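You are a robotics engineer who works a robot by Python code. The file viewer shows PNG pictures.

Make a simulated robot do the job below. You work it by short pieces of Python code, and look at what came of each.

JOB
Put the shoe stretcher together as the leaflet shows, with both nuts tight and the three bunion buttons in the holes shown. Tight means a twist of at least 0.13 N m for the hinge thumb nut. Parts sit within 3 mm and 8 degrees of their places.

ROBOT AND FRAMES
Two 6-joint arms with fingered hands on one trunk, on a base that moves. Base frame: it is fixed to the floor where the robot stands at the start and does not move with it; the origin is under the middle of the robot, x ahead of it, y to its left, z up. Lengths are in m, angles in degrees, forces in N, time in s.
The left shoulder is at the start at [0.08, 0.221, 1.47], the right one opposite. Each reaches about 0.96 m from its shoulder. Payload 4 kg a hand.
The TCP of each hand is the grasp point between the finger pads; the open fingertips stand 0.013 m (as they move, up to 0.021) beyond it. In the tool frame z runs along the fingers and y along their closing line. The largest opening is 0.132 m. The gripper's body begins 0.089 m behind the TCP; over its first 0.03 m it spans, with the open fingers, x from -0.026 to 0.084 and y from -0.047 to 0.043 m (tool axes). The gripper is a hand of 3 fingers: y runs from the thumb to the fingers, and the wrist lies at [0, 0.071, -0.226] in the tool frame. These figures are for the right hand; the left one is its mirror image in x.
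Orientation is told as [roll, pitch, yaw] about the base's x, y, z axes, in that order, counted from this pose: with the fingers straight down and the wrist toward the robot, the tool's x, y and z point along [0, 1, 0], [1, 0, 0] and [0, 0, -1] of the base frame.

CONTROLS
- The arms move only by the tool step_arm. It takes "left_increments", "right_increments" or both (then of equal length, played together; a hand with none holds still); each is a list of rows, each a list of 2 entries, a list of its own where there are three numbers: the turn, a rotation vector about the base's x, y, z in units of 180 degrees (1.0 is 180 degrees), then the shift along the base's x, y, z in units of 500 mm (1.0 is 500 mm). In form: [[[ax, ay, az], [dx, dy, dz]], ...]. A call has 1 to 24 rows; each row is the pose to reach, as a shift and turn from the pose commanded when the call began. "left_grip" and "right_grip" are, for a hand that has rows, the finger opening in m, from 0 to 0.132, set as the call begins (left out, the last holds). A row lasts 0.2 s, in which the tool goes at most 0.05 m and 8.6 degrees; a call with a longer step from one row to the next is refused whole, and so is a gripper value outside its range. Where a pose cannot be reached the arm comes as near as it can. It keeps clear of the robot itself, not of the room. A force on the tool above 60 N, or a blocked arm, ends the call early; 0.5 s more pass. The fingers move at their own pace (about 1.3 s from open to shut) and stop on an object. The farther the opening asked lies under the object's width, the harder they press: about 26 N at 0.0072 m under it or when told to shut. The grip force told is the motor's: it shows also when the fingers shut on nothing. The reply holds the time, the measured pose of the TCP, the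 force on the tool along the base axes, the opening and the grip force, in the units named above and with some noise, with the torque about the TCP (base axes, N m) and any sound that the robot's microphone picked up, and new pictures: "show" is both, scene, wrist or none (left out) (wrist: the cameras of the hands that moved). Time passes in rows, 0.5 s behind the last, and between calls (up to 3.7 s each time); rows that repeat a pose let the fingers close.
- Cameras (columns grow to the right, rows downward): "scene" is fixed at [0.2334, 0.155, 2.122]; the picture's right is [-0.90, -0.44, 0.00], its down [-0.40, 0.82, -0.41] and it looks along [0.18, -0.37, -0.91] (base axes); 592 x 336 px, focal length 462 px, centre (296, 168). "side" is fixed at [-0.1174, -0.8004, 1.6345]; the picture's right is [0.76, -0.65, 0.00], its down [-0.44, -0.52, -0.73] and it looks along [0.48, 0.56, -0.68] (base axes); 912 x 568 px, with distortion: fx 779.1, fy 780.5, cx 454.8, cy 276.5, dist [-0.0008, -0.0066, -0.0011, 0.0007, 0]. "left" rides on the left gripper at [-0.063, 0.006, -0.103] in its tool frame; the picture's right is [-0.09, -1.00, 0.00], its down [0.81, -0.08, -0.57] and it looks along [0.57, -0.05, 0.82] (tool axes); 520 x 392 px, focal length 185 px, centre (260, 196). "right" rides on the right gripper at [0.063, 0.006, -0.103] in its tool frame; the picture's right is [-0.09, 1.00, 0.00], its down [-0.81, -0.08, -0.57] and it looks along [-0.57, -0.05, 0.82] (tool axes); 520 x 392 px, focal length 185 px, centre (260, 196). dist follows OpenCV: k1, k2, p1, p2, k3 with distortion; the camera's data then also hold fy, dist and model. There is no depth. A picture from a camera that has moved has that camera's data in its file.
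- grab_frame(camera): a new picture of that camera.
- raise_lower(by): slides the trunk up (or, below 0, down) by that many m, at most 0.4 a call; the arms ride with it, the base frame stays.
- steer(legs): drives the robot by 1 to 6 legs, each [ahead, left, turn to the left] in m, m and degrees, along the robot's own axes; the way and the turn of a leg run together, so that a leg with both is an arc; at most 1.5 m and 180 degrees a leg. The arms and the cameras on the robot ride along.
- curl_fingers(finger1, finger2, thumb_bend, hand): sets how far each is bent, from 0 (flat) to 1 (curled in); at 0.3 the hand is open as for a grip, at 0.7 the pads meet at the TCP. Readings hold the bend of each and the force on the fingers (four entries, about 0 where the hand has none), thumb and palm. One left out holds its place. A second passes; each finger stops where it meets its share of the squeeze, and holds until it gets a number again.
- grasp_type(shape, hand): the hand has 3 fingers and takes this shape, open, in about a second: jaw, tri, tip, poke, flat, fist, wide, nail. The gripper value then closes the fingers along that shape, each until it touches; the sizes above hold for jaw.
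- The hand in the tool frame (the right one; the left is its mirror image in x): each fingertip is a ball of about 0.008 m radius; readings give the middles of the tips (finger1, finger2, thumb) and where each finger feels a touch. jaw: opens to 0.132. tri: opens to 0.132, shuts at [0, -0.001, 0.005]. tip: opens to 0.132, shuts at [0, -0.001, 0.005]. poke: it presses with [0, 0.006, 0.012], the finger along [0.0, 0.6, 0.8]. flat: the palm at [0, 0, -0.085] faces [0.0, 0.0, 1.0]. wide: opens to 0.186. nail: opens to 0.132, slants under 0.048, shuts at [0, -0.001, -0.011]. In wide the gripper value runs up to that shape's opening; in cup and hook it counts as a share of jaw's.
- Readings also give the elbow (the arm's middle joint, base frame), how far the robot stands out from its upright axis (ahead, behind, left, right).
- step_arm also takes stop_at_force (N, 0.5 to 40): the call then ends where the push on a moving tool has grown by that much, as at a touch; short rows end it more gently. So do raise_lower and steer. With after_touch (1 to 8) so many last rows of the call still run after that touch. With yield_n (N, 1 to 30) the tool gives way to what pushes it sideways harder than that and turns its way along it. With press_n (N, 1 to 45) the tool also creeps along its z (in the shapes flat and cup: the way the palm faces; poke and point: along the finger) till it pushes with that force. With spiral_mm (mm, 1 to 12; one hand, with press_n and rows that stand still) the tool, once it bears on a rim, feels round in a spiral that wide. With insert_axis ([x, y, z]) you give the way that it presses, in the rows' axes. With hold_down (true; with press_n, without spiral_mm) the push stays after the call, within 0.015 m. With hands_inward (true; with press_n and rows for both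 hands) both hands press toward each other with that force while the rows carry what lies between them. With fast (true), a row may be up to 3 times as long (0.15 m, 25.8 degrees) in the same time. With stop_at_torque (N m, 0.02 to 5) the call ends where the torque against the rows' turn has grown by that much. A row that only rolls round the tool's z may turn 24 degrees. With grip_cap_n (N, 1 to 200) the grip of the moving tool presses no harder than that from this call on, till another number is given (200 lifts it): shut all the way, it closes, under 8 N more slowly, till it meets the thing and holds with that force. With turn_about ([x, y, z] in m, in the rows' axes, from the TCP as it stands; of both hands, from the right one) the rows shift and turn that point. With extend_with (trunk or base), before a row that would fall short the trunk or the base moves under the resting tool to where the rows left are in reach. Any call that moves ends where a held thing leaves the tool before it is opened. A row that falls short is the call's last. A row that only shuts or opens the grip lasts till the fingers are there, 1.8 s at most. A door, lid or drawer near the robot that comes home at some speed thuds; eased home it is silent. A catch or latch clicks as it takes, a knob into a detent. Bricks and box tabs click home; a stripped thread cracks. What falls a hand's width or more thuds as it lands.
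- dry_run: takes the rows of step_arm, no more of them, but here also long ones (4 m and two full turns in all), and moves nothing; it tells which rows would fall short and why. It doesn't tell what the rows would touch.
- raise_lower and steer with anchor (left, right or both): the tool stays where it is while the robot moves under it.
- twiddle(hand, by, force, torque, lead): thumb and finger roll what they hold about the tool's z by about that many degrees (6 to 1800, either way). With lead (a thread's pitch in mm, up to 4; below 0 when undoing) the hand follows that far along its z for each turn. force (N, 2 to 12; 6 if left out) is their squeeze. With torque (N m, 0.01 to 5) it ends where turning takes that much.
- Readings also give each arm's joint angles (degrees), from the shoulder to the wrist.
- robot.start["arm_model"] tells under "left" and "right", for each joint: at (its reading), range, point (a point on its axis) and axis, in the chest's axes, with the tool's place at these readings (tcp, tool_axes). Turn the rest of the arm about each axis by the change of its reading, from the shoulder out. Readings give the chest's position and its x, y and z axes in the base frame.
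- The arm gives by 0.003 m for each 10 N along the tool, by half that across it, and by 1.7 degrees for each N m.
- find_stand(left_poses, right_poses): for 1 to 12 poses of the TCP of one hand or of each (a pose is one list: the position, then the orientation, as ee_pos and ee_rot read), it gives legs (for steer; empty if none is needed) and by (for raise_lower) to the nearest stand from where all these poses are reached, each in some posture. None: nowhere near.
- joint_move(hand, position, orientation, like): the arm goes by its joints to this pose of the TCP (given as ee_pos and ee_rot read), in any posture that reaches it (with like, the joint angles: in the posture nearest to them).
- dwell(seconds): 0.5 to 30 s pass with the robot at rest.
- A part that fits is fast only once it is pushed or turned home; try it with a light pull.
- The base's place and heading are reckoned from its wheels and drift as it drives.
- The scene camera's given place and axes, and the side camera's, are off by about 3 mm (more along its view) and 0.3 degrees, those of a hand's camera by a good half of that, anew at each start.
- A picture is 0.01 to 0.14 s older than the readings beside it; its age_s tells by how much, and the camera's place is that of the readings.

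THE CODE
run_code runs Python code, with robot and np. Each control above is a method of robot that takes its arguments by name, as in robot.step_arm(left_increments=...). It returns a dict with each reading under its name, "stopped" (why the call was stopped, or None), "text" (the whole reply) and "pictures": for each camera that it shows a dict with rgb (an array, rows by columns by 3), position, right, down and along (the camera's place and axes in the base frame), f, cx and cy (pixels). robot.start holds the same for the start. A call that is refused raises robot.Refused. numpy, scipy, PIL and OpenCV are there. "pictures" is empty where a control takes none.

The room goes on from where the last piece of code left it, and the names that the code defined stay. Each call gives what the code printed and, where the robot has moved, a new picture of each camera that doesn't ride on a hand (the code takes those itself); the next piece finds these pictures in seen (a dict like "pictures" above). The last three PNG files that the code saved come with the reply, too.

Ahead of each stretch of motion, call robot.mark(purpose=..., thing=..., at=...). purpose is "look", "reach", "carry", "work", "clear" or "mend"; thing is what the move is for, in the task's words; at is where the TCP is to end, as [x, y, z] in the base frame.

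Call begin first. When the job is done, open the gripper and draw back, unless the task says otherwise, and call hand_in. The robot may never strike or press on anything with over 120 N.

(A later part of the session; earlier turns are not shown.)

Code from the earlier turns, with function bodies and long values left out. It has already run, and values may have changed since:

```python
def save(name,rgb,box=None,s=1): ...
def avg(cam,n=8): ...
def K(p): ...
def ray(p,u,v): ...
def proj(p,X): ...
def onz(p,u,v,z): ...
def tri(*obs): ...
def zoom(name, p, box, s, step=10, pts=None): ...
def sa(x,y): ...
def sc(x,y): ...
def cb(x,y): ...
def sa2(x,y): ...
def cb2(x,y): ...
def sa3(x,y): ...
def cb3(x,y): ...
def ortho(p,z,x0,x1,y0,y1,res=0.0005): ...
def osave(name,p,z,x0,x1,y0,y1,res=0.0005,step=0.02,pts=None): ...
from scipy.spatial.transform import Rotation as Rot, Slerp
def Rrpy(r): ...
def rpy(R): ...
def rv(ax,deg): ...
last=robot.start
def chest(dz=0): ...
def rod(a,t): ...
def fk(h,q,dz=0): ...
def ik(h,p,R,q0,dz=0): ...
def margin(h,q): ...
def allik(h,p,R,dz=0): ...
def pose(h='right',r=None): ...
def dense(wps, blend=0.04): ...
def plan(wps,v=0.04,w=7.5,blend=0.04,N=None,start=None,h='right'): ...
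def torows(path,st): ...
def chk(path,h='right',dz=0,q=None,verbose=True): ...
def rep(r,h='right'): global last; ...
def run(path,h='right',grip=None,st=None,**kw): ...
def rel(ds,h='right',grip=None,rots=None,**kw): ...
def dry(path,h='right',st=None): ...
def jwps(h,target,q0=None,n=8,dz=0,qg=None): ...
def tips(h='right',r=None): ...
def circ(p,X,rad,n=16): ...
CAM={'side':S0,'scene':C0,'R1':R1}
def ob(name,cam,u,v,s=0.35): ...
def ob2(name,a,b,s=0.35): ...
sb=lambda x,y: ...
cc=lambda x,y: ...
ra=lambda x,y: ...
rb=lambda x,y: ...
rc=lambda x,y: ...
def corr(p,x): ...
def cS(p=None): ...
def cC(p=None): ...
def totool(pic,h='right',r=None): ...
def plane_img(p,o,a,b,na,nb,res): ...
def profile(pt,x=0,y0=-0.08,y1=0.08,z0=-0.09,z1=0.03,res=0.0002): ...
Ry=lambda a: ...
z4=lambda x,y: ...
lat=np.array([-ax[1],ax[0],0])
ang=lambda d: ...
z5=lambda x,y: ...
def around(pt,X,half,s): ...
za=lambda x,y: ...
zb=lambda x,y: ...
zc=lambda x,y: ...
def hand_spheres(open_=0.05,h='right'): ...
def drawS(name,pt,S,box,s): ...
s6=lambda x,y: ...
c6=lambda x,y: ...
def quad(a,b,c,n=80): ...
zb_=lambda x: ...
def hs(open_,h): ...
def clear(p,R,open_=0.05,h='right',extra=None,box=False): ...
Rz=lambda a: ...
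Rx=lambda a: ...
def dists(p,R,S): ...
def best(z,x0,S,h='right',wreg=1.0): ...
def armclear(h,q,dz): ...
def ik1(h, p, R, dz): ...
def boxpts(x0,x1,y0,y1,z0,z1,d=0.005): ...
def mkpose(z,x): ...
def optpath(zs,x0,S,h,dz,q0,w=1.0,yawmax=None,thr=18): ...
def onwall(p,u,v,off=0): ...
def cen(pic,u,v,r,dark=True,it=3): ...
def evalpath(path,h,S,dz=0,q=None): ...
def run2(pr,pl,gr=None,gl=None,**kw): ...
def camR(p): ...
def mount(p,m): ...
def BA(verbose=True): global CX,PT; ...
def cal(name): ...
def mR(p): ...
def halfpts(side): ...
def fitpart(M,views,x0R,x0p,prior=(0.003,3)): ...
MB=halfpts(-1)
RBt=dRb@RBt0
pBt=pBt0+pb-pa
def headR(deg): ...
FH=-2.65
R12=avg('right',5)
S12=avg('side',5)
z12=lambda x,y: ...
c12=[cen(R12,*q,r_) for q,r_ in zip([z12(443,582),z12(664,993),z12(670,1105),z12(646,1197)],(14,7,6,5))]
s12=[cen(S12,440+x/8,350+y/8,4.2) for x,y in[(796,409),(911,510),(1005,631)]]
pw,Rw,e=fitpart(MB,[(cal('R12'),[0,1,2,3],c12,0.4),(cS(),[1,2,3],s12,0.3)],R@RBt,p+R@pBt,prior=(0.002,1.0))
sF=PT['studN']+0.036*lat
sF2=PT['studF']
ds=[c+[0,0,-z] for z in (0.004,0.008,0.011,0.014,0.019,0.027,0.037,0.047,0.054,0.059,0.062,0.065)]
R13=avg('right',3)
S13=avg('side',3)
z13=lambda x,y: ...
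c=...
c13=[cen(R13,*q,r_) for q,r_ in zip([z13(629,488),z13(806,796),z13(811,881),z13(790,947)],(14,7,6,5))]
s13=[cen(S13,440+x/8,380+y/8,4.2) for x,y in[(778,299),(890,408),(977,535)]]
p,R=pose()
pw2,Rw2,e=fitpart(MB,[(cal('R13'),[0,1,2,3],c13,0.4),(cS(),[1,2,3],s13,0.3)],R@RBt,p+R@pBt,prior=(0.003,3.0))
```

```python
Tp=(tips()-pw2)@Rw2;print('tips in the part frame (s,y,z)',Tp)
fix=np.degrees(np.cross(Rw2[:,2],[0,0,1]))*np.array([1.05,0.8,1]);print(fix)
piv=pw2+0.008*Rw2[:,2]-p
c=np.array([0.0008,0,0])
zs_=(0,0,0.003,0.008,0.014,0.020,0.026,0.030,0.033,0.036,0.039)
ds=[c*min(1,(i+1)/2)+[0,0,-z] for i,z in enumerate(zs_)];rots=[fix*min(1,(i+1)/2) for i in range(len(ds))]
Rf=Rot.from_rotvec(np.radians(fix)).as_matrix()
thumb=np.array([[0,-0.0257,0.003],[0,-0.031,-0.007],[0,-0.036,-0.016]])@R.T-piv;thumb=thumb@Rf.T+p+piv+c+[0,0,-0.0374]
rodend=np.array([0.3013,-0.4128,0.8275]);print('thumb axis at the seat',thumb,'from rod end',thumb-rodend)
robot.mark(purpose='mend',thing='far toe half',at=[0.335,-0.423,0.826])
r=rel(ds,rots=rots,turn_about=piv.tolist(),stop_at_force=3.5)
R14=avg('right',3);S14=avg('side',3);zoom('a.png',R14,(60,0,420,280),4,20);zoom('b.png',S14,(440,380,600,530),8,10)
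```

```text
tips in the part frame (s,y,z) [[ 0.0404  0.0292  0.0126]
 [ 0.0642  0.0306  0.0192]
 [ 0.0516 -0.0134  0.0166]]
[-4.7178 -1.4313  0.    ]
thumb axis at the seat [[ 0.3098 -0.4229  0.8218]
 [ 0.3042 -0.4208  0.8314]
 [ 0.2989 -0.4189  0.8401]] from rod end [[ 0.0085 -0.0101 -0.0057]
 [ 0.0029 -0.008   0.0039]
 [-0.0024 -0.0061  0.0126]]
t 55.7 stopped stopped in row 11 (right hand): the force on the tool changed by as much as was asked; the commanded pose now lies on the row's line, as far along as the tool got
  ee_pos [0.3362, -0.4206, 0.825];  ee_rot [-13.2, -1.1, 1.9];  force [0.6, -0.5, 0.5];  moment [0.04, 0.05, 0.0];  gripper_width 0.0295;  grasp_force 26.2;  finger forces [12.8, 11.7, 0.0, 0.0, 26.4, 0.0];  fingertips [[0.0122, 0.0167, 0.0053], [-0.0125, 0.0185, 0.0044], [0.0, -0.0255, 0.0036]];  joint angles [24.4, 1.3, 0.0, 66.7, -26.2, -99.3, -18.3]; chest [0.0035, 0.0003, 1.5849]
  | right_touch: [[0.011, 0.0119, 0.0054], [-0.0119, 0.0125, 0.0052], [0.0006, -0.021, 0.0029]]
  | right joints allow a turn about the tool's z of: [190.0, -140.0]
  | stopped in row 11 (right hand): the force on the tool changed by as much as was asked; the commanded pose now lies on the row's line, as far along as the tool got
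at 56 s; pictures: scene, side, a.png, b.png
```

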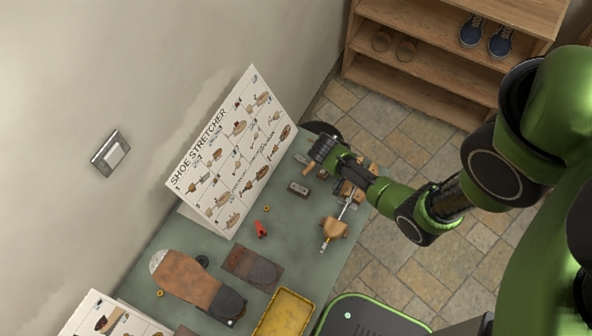

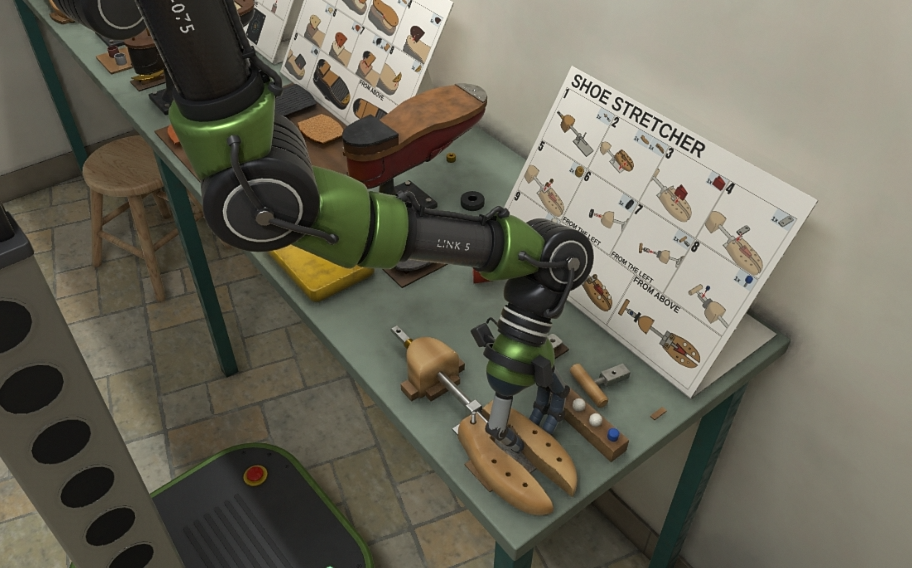

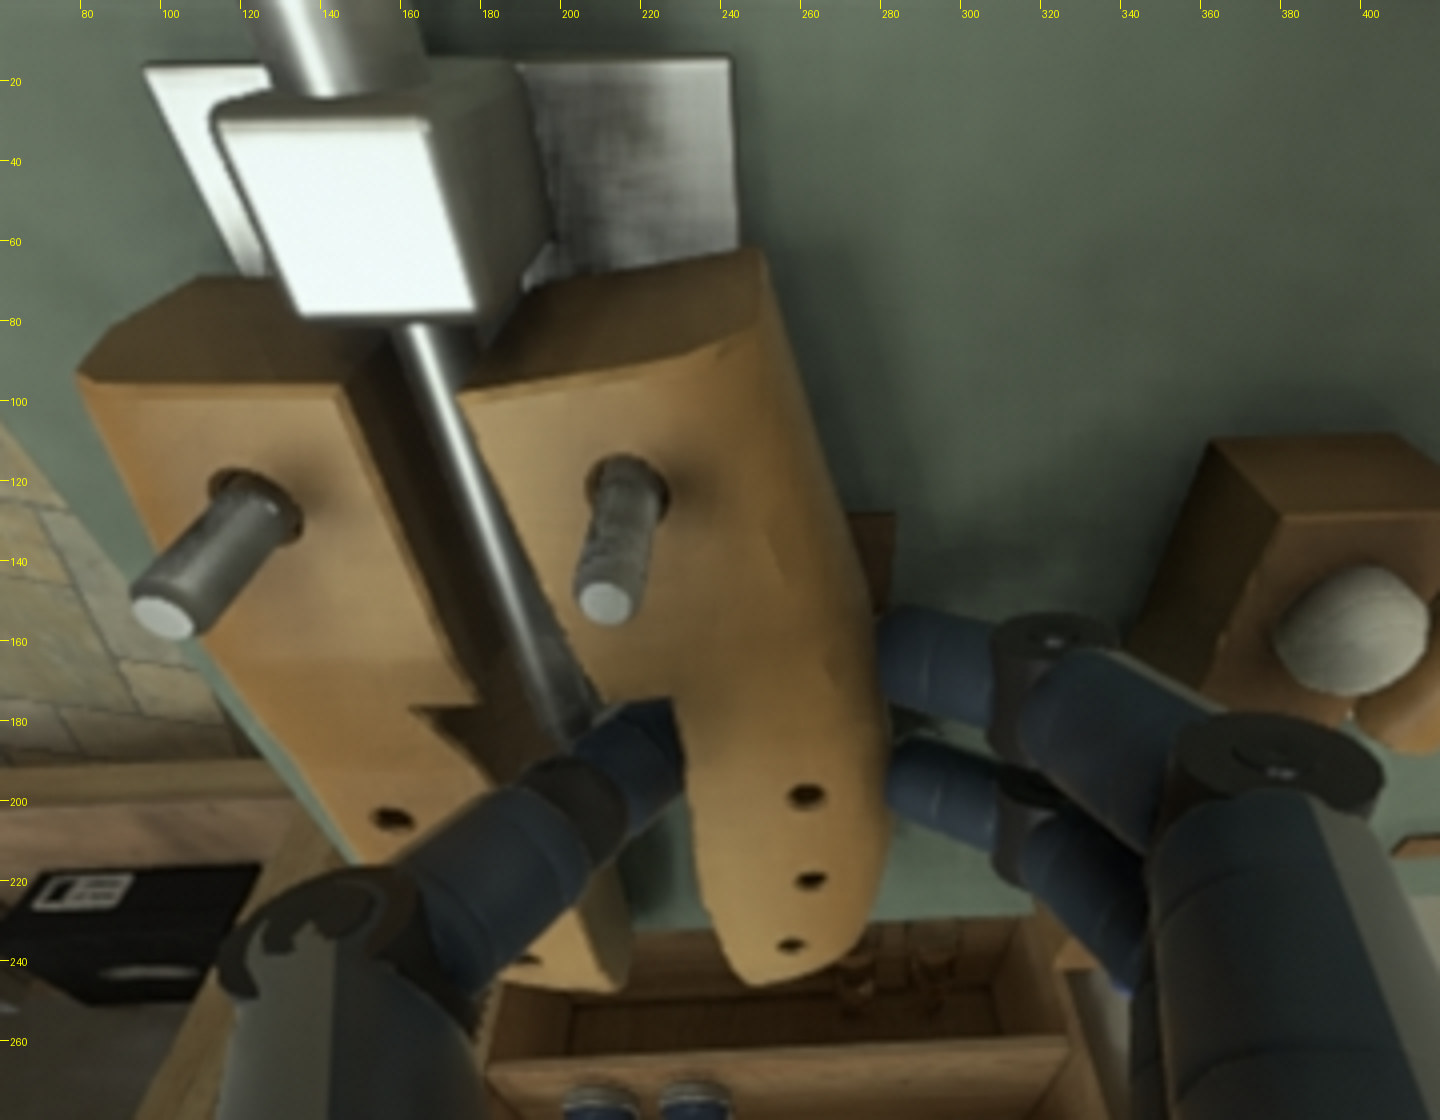

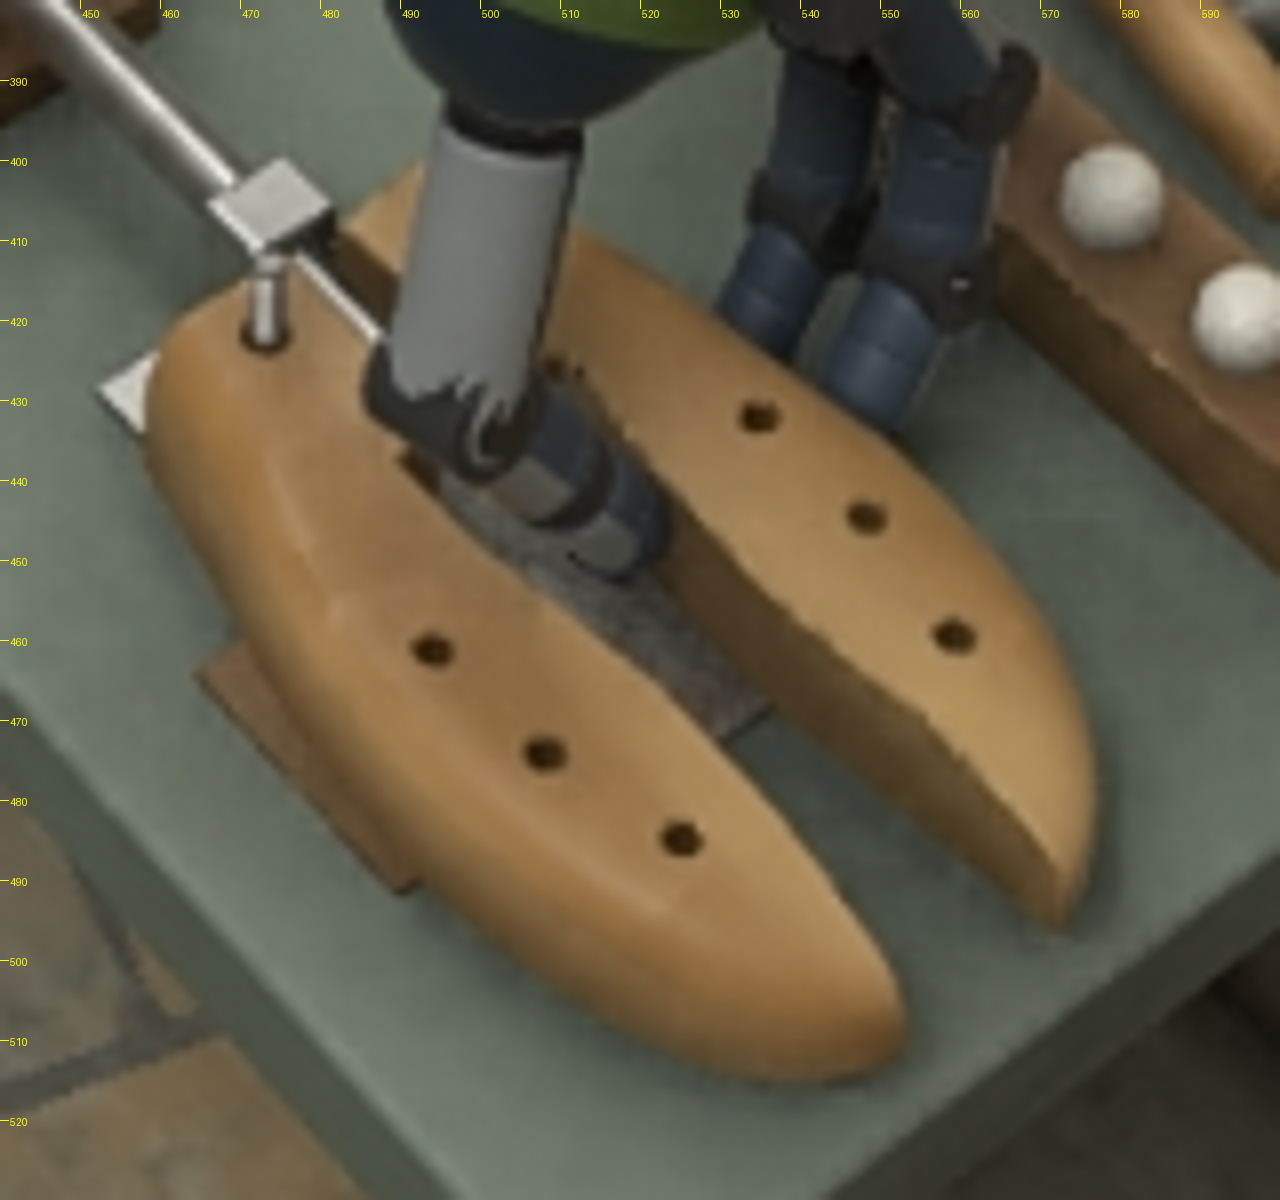

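```python
p0,R0=pose()
path=[(p0+[0,-0.0005,0.0003],R0),(p0+[0.0005,-0.001,0.002],R0)]+plan([(p0+[0.001,-0.002,0.03],Rx(2)@R0),(p0+[0.005,0.0,0.075],Rrpy([-4,-4,22]))],v=0.022,blend=0.015,start=(p0+[0.0005,-0.001,0.002],R0))
print(len(path),dry(path))
robot.mark(purpose='clear',thing='far toe half',at=(p0+[0.005,0,0.075]).tolist())
r=run(path,grip=0.039)
R15=avg('right',4);r15=last;S15=avg('side',4)
zoom('a.png',R15,(100,0,420,280),4.5,20)
robot.mark(purpose='reach',thing='red wedge',at=[0.501,-0.156,0.84])
r=rep(robot.grasp_type(shape='nail',hand='right'))
R16=avg('right',1);save('b.png',R16['rgb'],None,2)
```

```text
8 every row is in reach
t 58.4 stopped None
  ee_pos [0.3404, -0.4209, 0.9];  ee_rot [-4.3, -4.1, 21.9];  force [-0.3, 0.7, -0.7];  moment [-0.01, 0.01, 0.02];  gripper_width 0.0388;  grasp_force 0.1;  finger forces [0.0, 0.0, 0.0, 0.0, 0.0, 0.0];  fingertips [[0.012, 0.0274, 0.0045], [-0.0122, 0.0267, 0.0066], [0.0001, -0.0278, 0.0041]];  joint angles [28.4, -4.4, 0.0, 87.7, -30.1, -103.6, -50.3]; chest [0.0028, 0.0008, 1.5849]
  | right joints allow a turn about the tool's z of: [40.0, -110.0]
t 59.3 stopped None
  ee_pos [0.3405, -0.4209, 0.8998];  ee_rot [-4.5, -3.9, 21.7];  force [0.0, -0.2, 0.3];  moment [0.0, -0.01, -0.03];  gripper_width 0.1317;  grasp_force 0.1;  finger forces [0.1, 0.1, 0.0, 0.0, 0.0, 0.1];  fingertips [[0.0123, 0.0725, 0.0062], [-0.0122, 0.0721, 0.0058], [-0.0002, -0.073, 0.0049]];  joint angles [28.3, -4.4, 0.0, 87.6, -30.1, -103.6, -50.2]; chest [0.0029, 0.0008, 1.5849]
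at 59 s; pictures: scene, side, a.png, b.png
```

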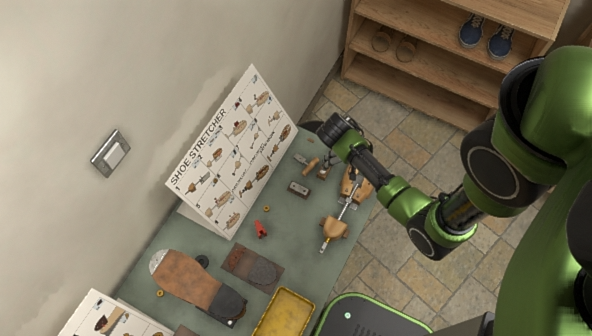

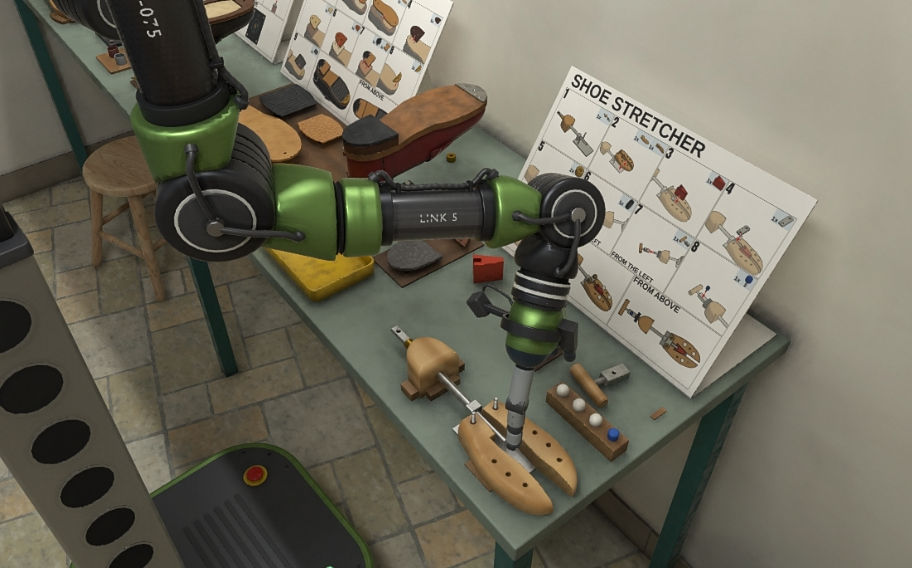

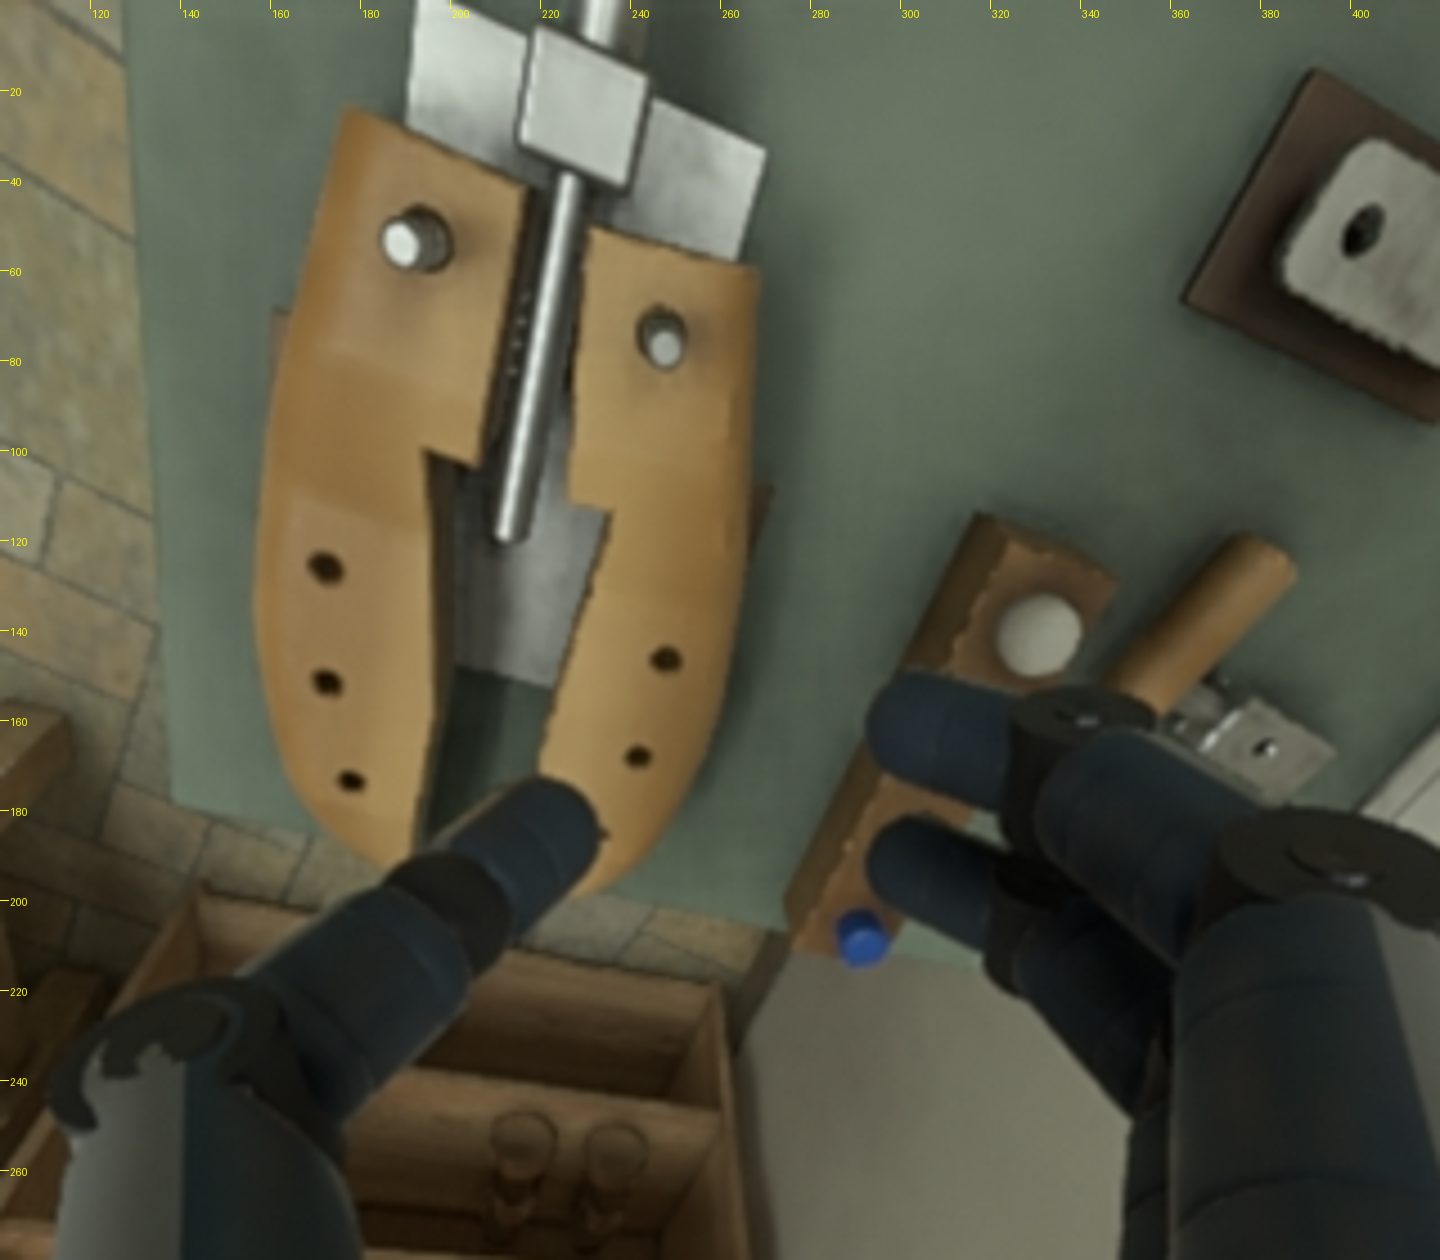

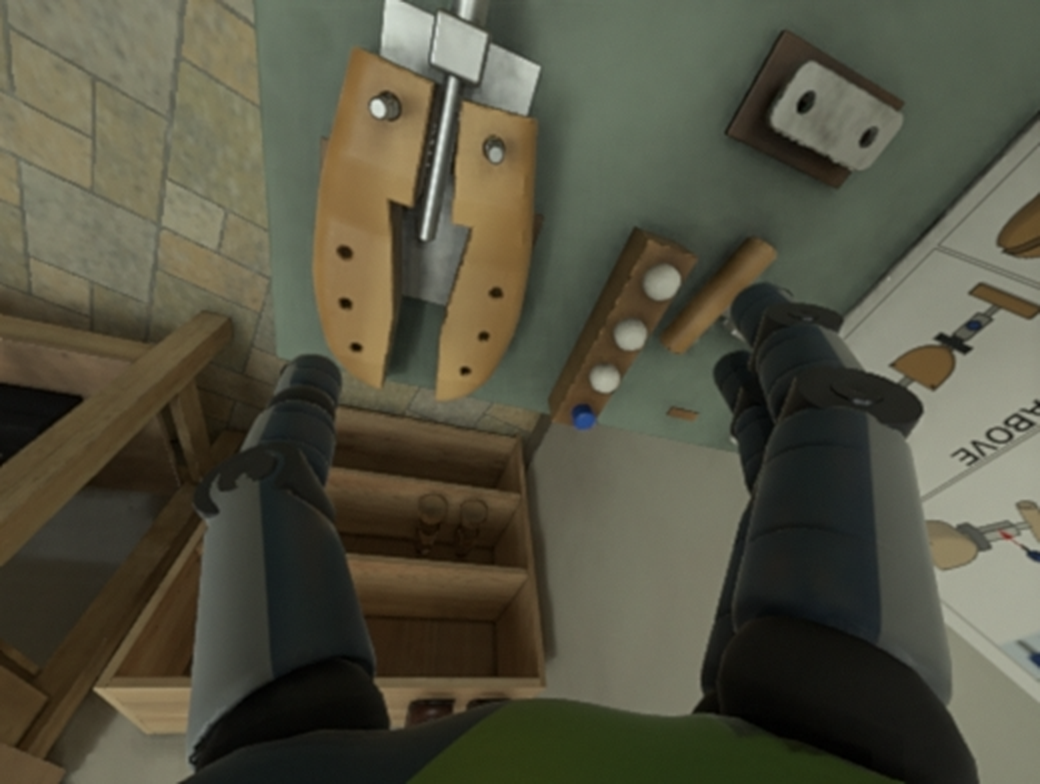

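```python
CAM['R15']=R15
z15=lambda x,y:(100+x/4.5,y/4.5)
for n,q,r_,dk in[('studN',z15(401,244),6.5,False),('studF',z15(665,348),5.5,False),('An1',z15(325,568),6.5,True),('An2',z15(327,682),5.5,True),('An3',z15(351,781),5,True),('Bo1',z15(666,660),6,True),('Bo2',z15(638,757),5,True)]:
    c=cen(R15,*q,r_,dk);ob(n,'R15',*c,0.4)
ob('post','R15',*z15(583,101),0.6);ob('b1','R15',*z15(1039,635),0.5);ob('handle','R15',*z15(1265,748),0.5);ob('st_n','R15',*z15(1363,230),0.7);ob('pl_fh','R15',*z15(767,150),0.6);ob('blue','R15',*z15(863,944),0.7)
for n,q in[('Bo1',(534.9,432)),('Bo2',(548.2,444.7))]: ob(n,'side',*cen(S15,*q,4.2))
BA(False)
for n in('studN','studF','An1','An2','Bo1','Bo2','w1','w2','w3','w4'):print(n,PT[n])
wb=(PT['w1']+PT['w2'])/2;wt=(PT['w3']+PT['w4'])/2;we=wt-wb;we[2]=0;we/=np.linalg.norm(we);wy=ang(we);print(wy)
LEAN=14
RW=Rz(wy)@Rx(-LEAN)@Rrpy([0,0,0]);GW=wb+0.021*we;GW[2]=0.83
print(ik1('right',GW,RW,0))
path=plan([([0.45,-0.22,0.905],Rz(wy-6)@Rx(-LEAN)@Rrpy([0,-4,0])),(GW+[0,0,0.04],RW)],blend=0.04)
qs=evalpath(path,'right',hs(0.06,'right'));t=dry(path+[(GW,RW)]);print(t)
if t.startswith('every'):
    r=run(path,grip=0.036)
    R17=avg('right',4);r17=last;S17=avg('side',4)
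    zoom('a.png',R17,(110,40,420,300),4.5,20,pts=proj(mR(R17),[PT[k] for k in('w1','w2','w3','w4')]+list(tips())))
    zoom('b.png',S17,(430,150,570,300),8,10,pts=proj(cS(),tips()))
```

```text
studN [ 0.2851 -0.3696  0.8576]
studF [ 0.3213 -0.3712  0.8571]
An1 [ 0.2692 -0.4256  0.832 ]
An2 [ 0.2695 -0.4497  0.8321]
Bo1 [ 0.3359 -0.4275  0.8319]
Bo2 [ 0.3355 -0.4515  0.8322]
w1 [ 0.4928 -0.1337  0.839 ]
w2 [ 0.478  -0.154   0.8393]
w3 [ 0.5239 -0.1682  0.8384]
w4 [ 0.5167 -0.1759  0.8396]
51.00622516300066
[array([-19.7102,  21.4931,   0.    ,  38.934 , -29.4775, -91.6242, -18.6617])]
n 10 margin [11, 11, 10, 9, 9, 9, 9, 11, 13, 14]
 clear [180, 166, 154, 141, 128, 115, 97, 73, 54, 44] arm 103
every row is in reach
t 62.4 stopped None
  ee_pos [0.5032, -0.1556, 0.8709];  ee_rot [-14.0, -0.3, 51.3];  force [-1.1, 0.3, 0.5];  moment [0.01, 0.01, -0.01];  gripper_width 0.0361;  grasp_force 0.1;  finger forces [0.0, 0.0, 0.0, 0.0, 0.1, 0.1];  fingertips [[0.012, 0.0259, -0.0106], [-0.0121, 0.0264, -0.0114], [0.0003, -0.0264, -0.0115]];  joint angles [-19.9, 15.1, 0.0, 57.0, -30.0, -101.3, -24.4]; chest [0.0038, 0.0015, 1.5836]
  | right joints allow a turn about the tool's z of: [200.0, -140.0]
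at 62 s; pictures: scene, side, a.png, b.png
```

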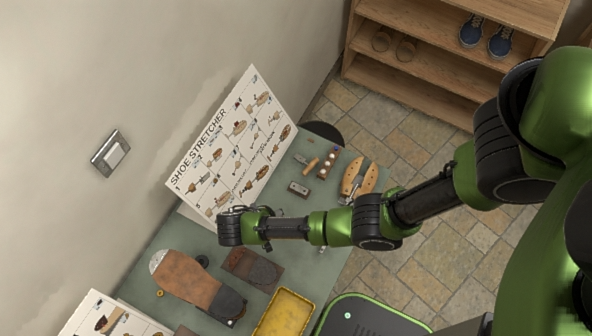

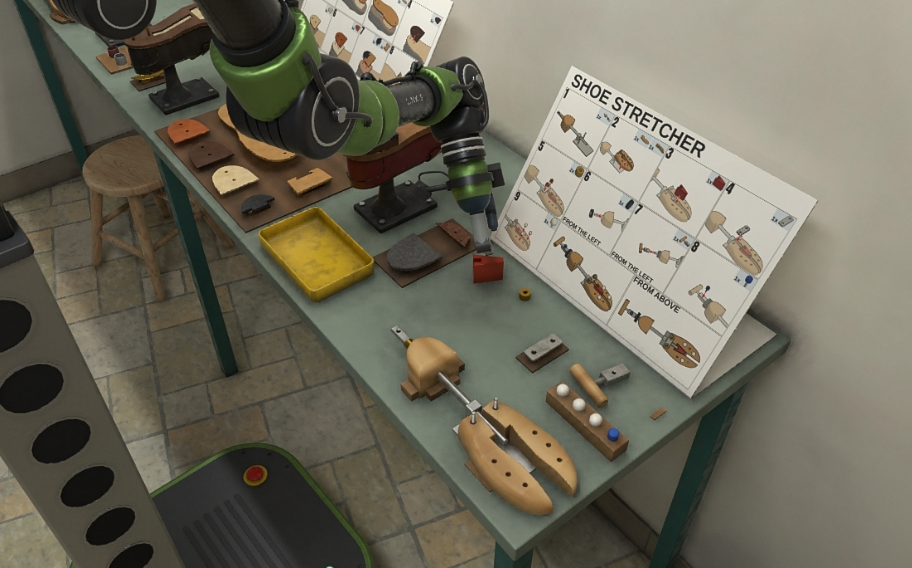

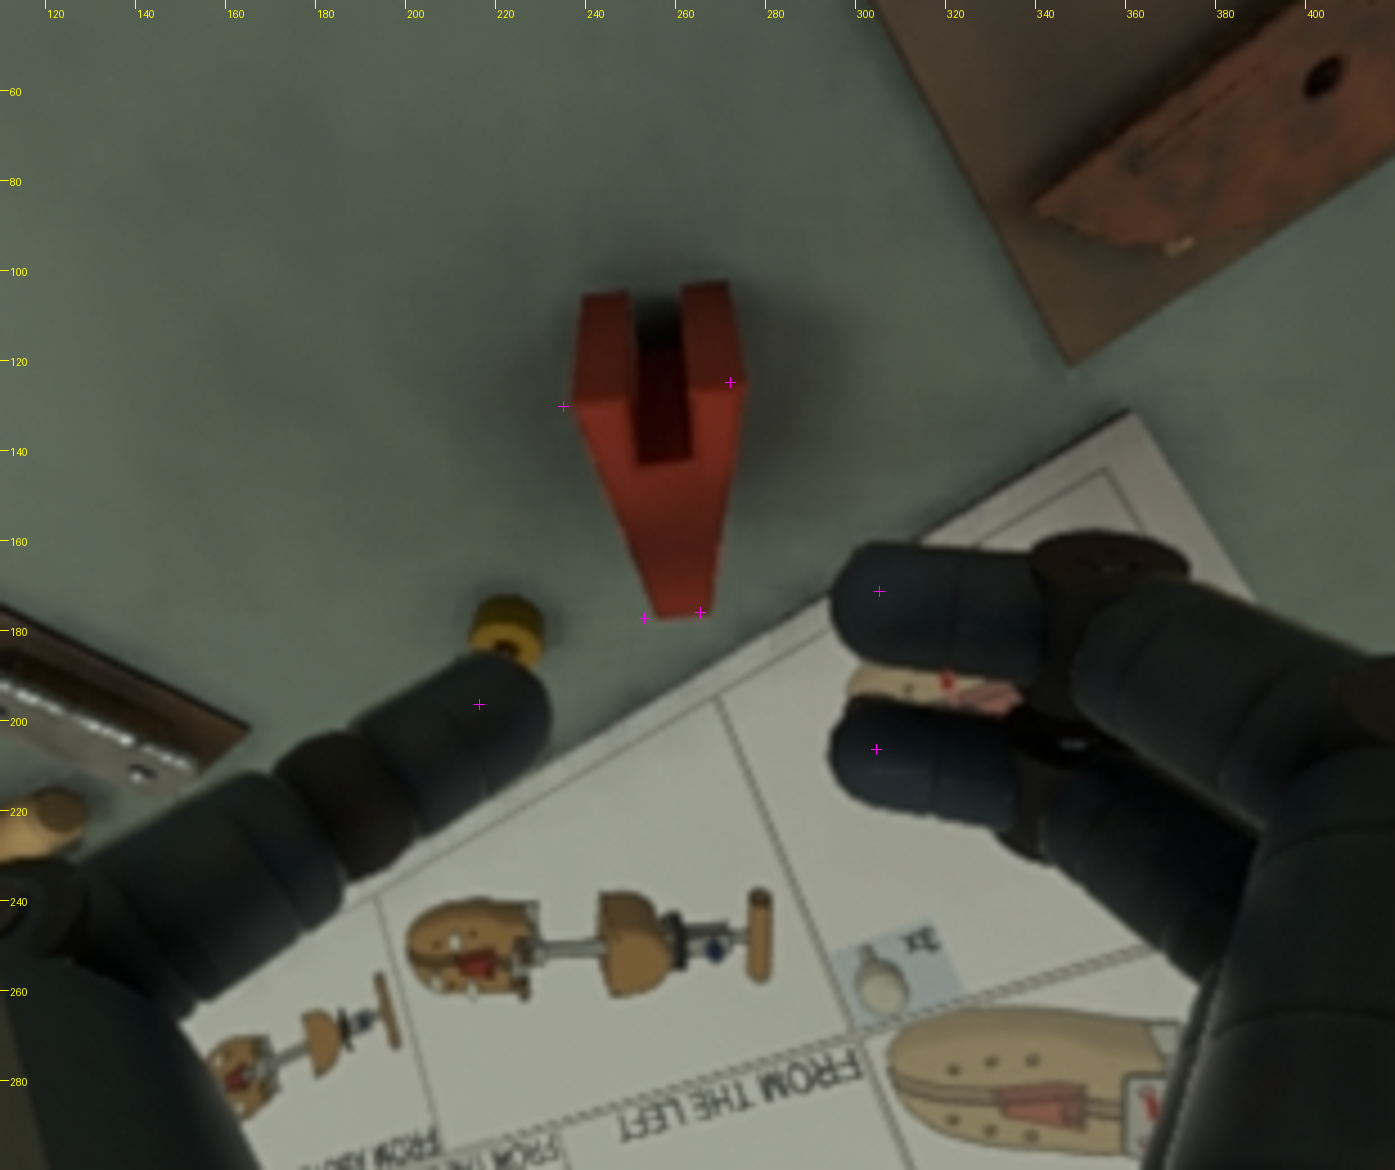

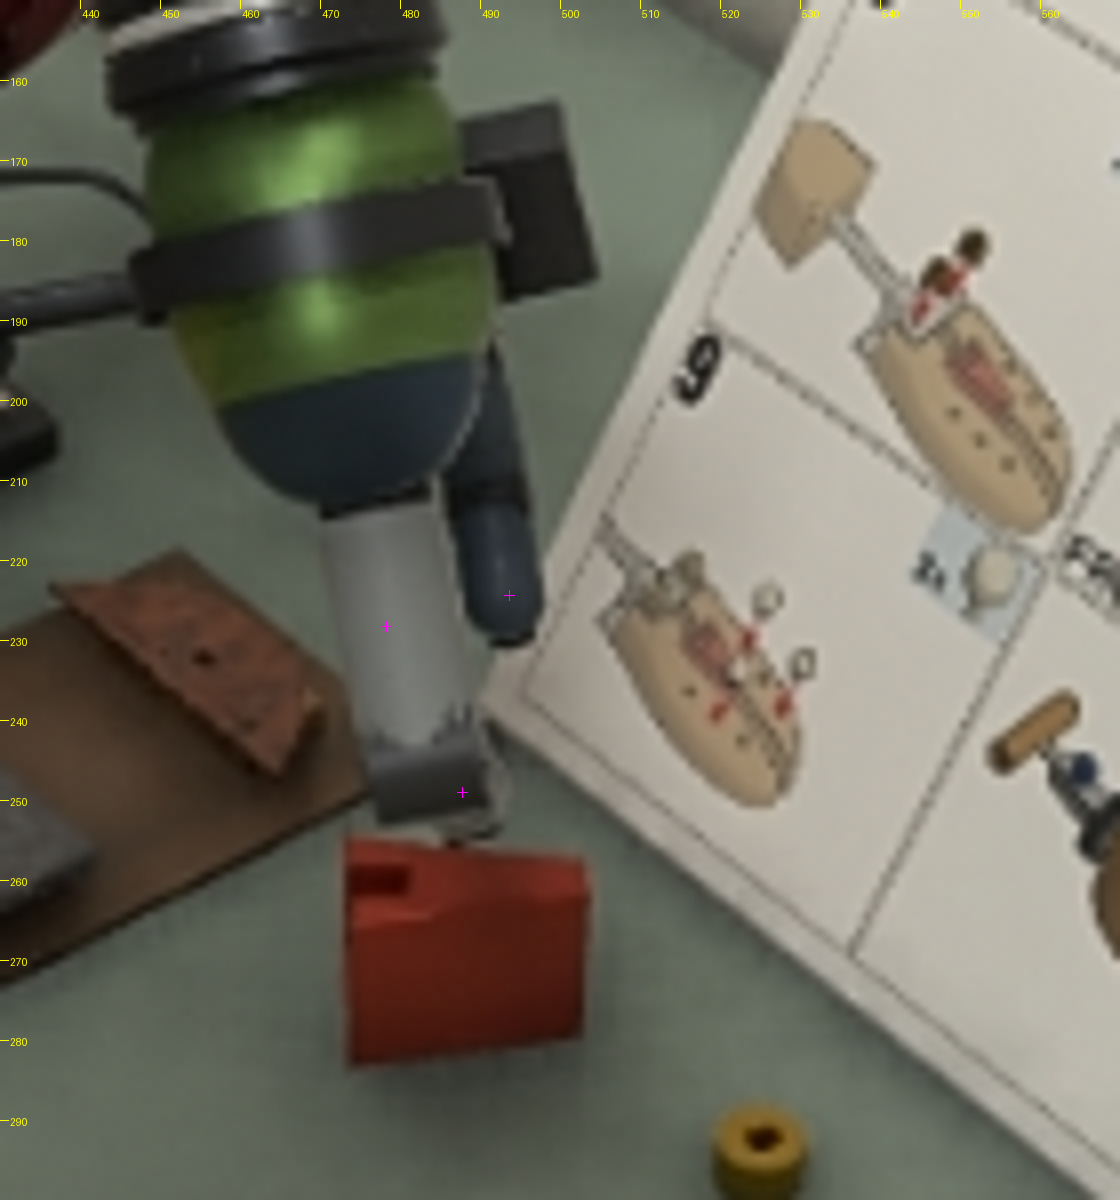

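```python
R17m=mR(R17);z17=lambda x,y:(110+x/4.5,40+y/4.5)
W4=[onz(R17m,*z17(*q),0.839) for q in[(747,386),(572,402),(712,615),(654,620)]];print(np.array(W4))
wb=(W4[0]+W4[1])/2;wt=(W4[2]+W4[3])/2;we=wt-wb;print(np.linalg.norm(we));we/=np.linalg.norm(we);wy=ang(we);print(wy)
print('slot',onz(R17m,*z17(636,466),0.839),onz(R17m,*z17(692,461),0.839))
RW=Rz(wy)@Rx(-9)@Rrpy([0,0,0]);ball=wb+0.0195*we;ball[2]=0.8332
GW=ball-RW@np.array([0,0,-0.011]);print(GW,ik1('right',GW,RW,0))
path=plan([(GW+[0,0,0.02],RW),(GW,RW)],v=0.02,blend=0.01);t=dry(path);print(t)
if t.startswith('every'):
    r=run(path)
    r=rel([[0,0,0]],grip=0.0,grip_cap_n=10)
    R18=avg('right',3);r18=last;zoom('a.png',R18,(150,80,370,270),6,10)
```

```text
[[ 0.4949 -0.1323  0.839 ]
 [ 0.4785 -0.1526  0.839 ]
 [ 0.5256 -0.1668  0.839 ]
 [ 0.5187 -0.1754  0.839 ]]
0.045571471503347505
51.0435850119729
slot [ 0.4928 -0.1537  0.839 ] [ 0.4985 -0.1467  0.839 ]
[ 0.5032 -0.1558  0.8223] [array([-17.7413,  25.4909,   0.    ,  31.7633, -26.9016, -89.3019, -21.8553])]
every row is in reach
t 63.7 stopped None
  ee_pos [0.5027, -0.1575, 0.8225];  ee_rot [-9.0, 0.1, 51.3];  force [-0.8, -0.2, 0.3];  moment [0.01, 0.0, -0.01];  gripper_width 0.0361;  grasp_force 0.0;  finger forces [0.0, 0.0, 0.0, 0.0, 0.1, 0.0];  fingertips [[0.012, 0.0259, -0.0106], [-0.0121, 0.0264, -0.0114], [0.0003, -0.0264, -0.0115]];  joint angles [-18.0, 24.0, 0.0, 34.6, -27.1, -90.4, -22.3]; chest [0.0039, 0.0015, 1.5836]
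  | right joints allow a turn about the tool's z of: [200.0, -130.0]
t 65.1 stopped None
  ee_pos [0.5028, -0.1575, 0.8224];  ee_rot [-9.0, 0.1, 51.3];  force [0.7, -0.3, 0.5];  moment [0.04, 0.03, 0.0];  gripper_width 0.0155;  grasp_force 9.7;  finger forces [4.7, 3.0, 0.1, 0.1, 7.6, 0.0];  fingertips [[0.0112, 0.0167, -0.0103], [-0.0119, 0.0142, -0.0107], [-0.0005, -0.016, -0.0118]];  joint angles [-18.0, 24.0, 0.0, 34.7, -27.1, -90.4, -22.3]; chest [0.0041, 0.0015, 1.5836]
  | left_mean force: [-0.12, 0.09, -0.07]
  | right_mean force: [-0.18, -0.06, 0.19]
  | right_touch: [[0.0119, 0.0113, -0.0109], [-0.0116, 0.0095, -0.011], [0.0013, -0.0099, -0.0124]]
  | right joints allow a turn about the tool's z of: [200.0, -130.0]
at 65 s; pictures: scene, side, a.png
```

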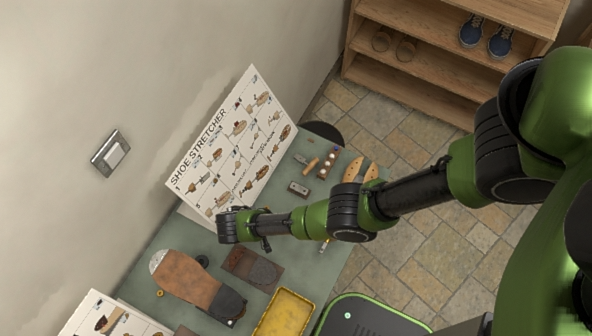

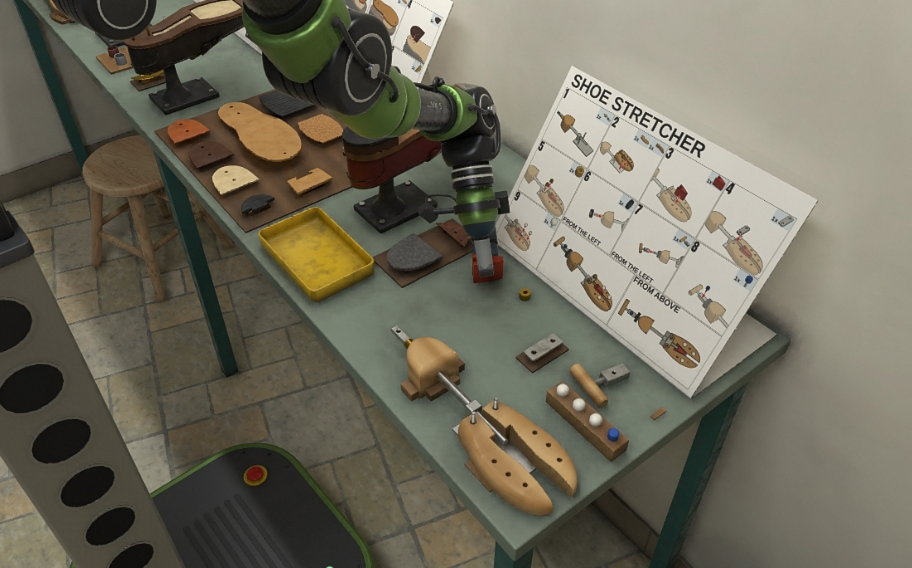

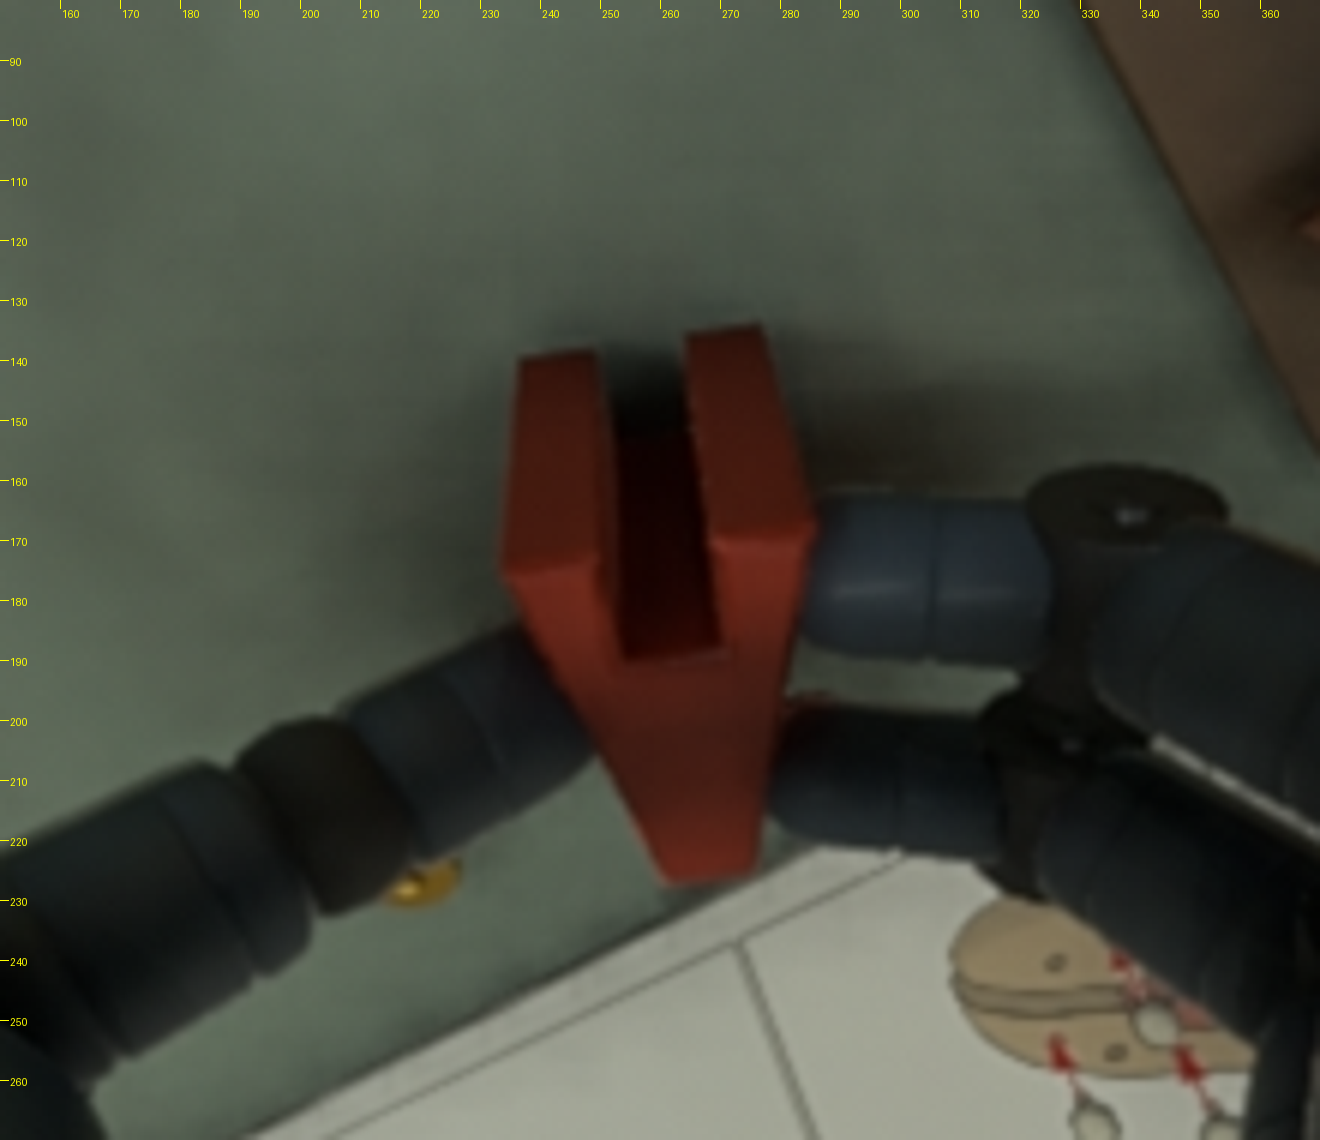

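```python
z18=lambda x,y:(150+x/6,80+y/6)
WM=np.array([[0,0.013,0.037],[0,-0.013,0.037],[0.0455,0.0055,0.037],[0.0455,-0.0055,0.037],[0,0.013,0],[0,-0.013,0]])
w18=[z18(*q) for q in[(817,526),(501,570),(757,878),(665,886),(763,323),(518,357)]]
p,R=pose();pw0=np.r_[wb[:2],0.802]
pW,RWw,e=fitpart(WM,[(mR(R18),list(range(6)),w18,0.5)],headR(wy),pw0,prior=(0.002,2));print(pW,RWw[:,2],ang(RWw[:,0]),e[6:].round(1))
RWw=headR(ang(RWw[:,0]));pW[2]=0.802
RWt=R.T@RWw;pWt=R.T@(pW-p)
mid=(PT['studN']+PT['studF'])/2;ax=np.array([np.sin(np.radians(FH)),-np.cos(np.radians(FH)),0]);lat=np.array([-ax[1],ax[0],0])
def fr(s,t,z): return np.r_[(mid+s*ax+t*lat)[:2],z]
osave('a.png',cal('R15'),0.832,0.26,0.35,-0.47,-0.36,0.0001,0.005,pts=[fr(0.0335+a,b,0) for a,b,_ in WM[:4]]+[fr(0.0335+0.0116,b,0) for b in(-.0045,.0045)])
Rp=headR(FH+1.2)@RWt.T;Hp=fr(0.0335,0,0.846)-Rp@pWt;print(Hp,rpy(Rp))
path=plan([(p+[-0.003,0,0.04],R),([0.43,-0.27,0.90],Rz(-25)@Ry(-5)@R),(Hp+[0.025,0,0.025],Ry(-3)@Rz(5)@Rp),(Hp,Rp)],v=0.035,blend=0.03)
qs=evalpath(path,'right',hs(0.03,'right'));t=dry(path);print(t)
if t.startswith('every'):
    robot.mark(purpose='carry',thing='red wedge',at=(Hp-[0,0,0.034]).tolist())
    r=run(path)
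    R19=avg('right',4);r19=last;S19=avg('side',4);p,R=pose();XW=(WM@RWt.T+pWt)@R.T+p
    zoom('b.png',R19,(150,20,370,270),5.5,10,pts=proj(mR(R19),list(XW)+[PT['studN'],PT['studF']]))
    zoom('c.png',S19,(440,380,600,530),8,10,pts=proj(cS(),XW))
```

```text
[ 0.4844 -0.1435  0.8025] [0.0193 0.0378 0.9991] 53.232179497651224 [-0.1  0.3  0.  -0.2  1.1 -0.8 -1.4  0.5  0.  -0.1  0.5  0.2]
[ 0.3008 -0.427   0.8664] [-9.      0.1    -3.3822]
n 13 margin [20, 13, 9, 6, 4, 3, 4, 4, 4, 5, 6, 6, 6]
 clear [35, 61, 80, 98, 116, 133, 148, 162, 177, 192, 206, 213, 215] arm 90
every row is in reach
t 68.2 stopped None
  ee_pos [0.2992, -0.4265, 0.8658];  ee_rot [-9.1, 0.0, -3.8];  force [-0.7, -0.2, 0.3];  moment [-0.02, -0.04, 0.01];  gripper_width 0.0148;  grasp_force 9.6;  finger forces [5.1, 3.7, 0.0, 0.0, 8.7, 0.1];  fingertips [[0.0112, 0.0167, -0.0103], [-0.0131, 0.0141, -0.0108], [-0.0005, -0.016, -0.0118]];  joint angles [31.1, -3.3, 0.0, 79.5, -25.0, -108.5, -25.1]; chest [0.0033, -0.0001, 1.5846]
  | right_touch: [[0.0118, 0.0107, -0.0114], [-0.0106, 0.0079, -0.0108], [0.001, -0.0102, -0.0124]]
  | right joints allow a turn about the tool's z of: [210.0, -140.0]
at 68 s; pictures: scene, side, a.png, b.png, c.png
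```

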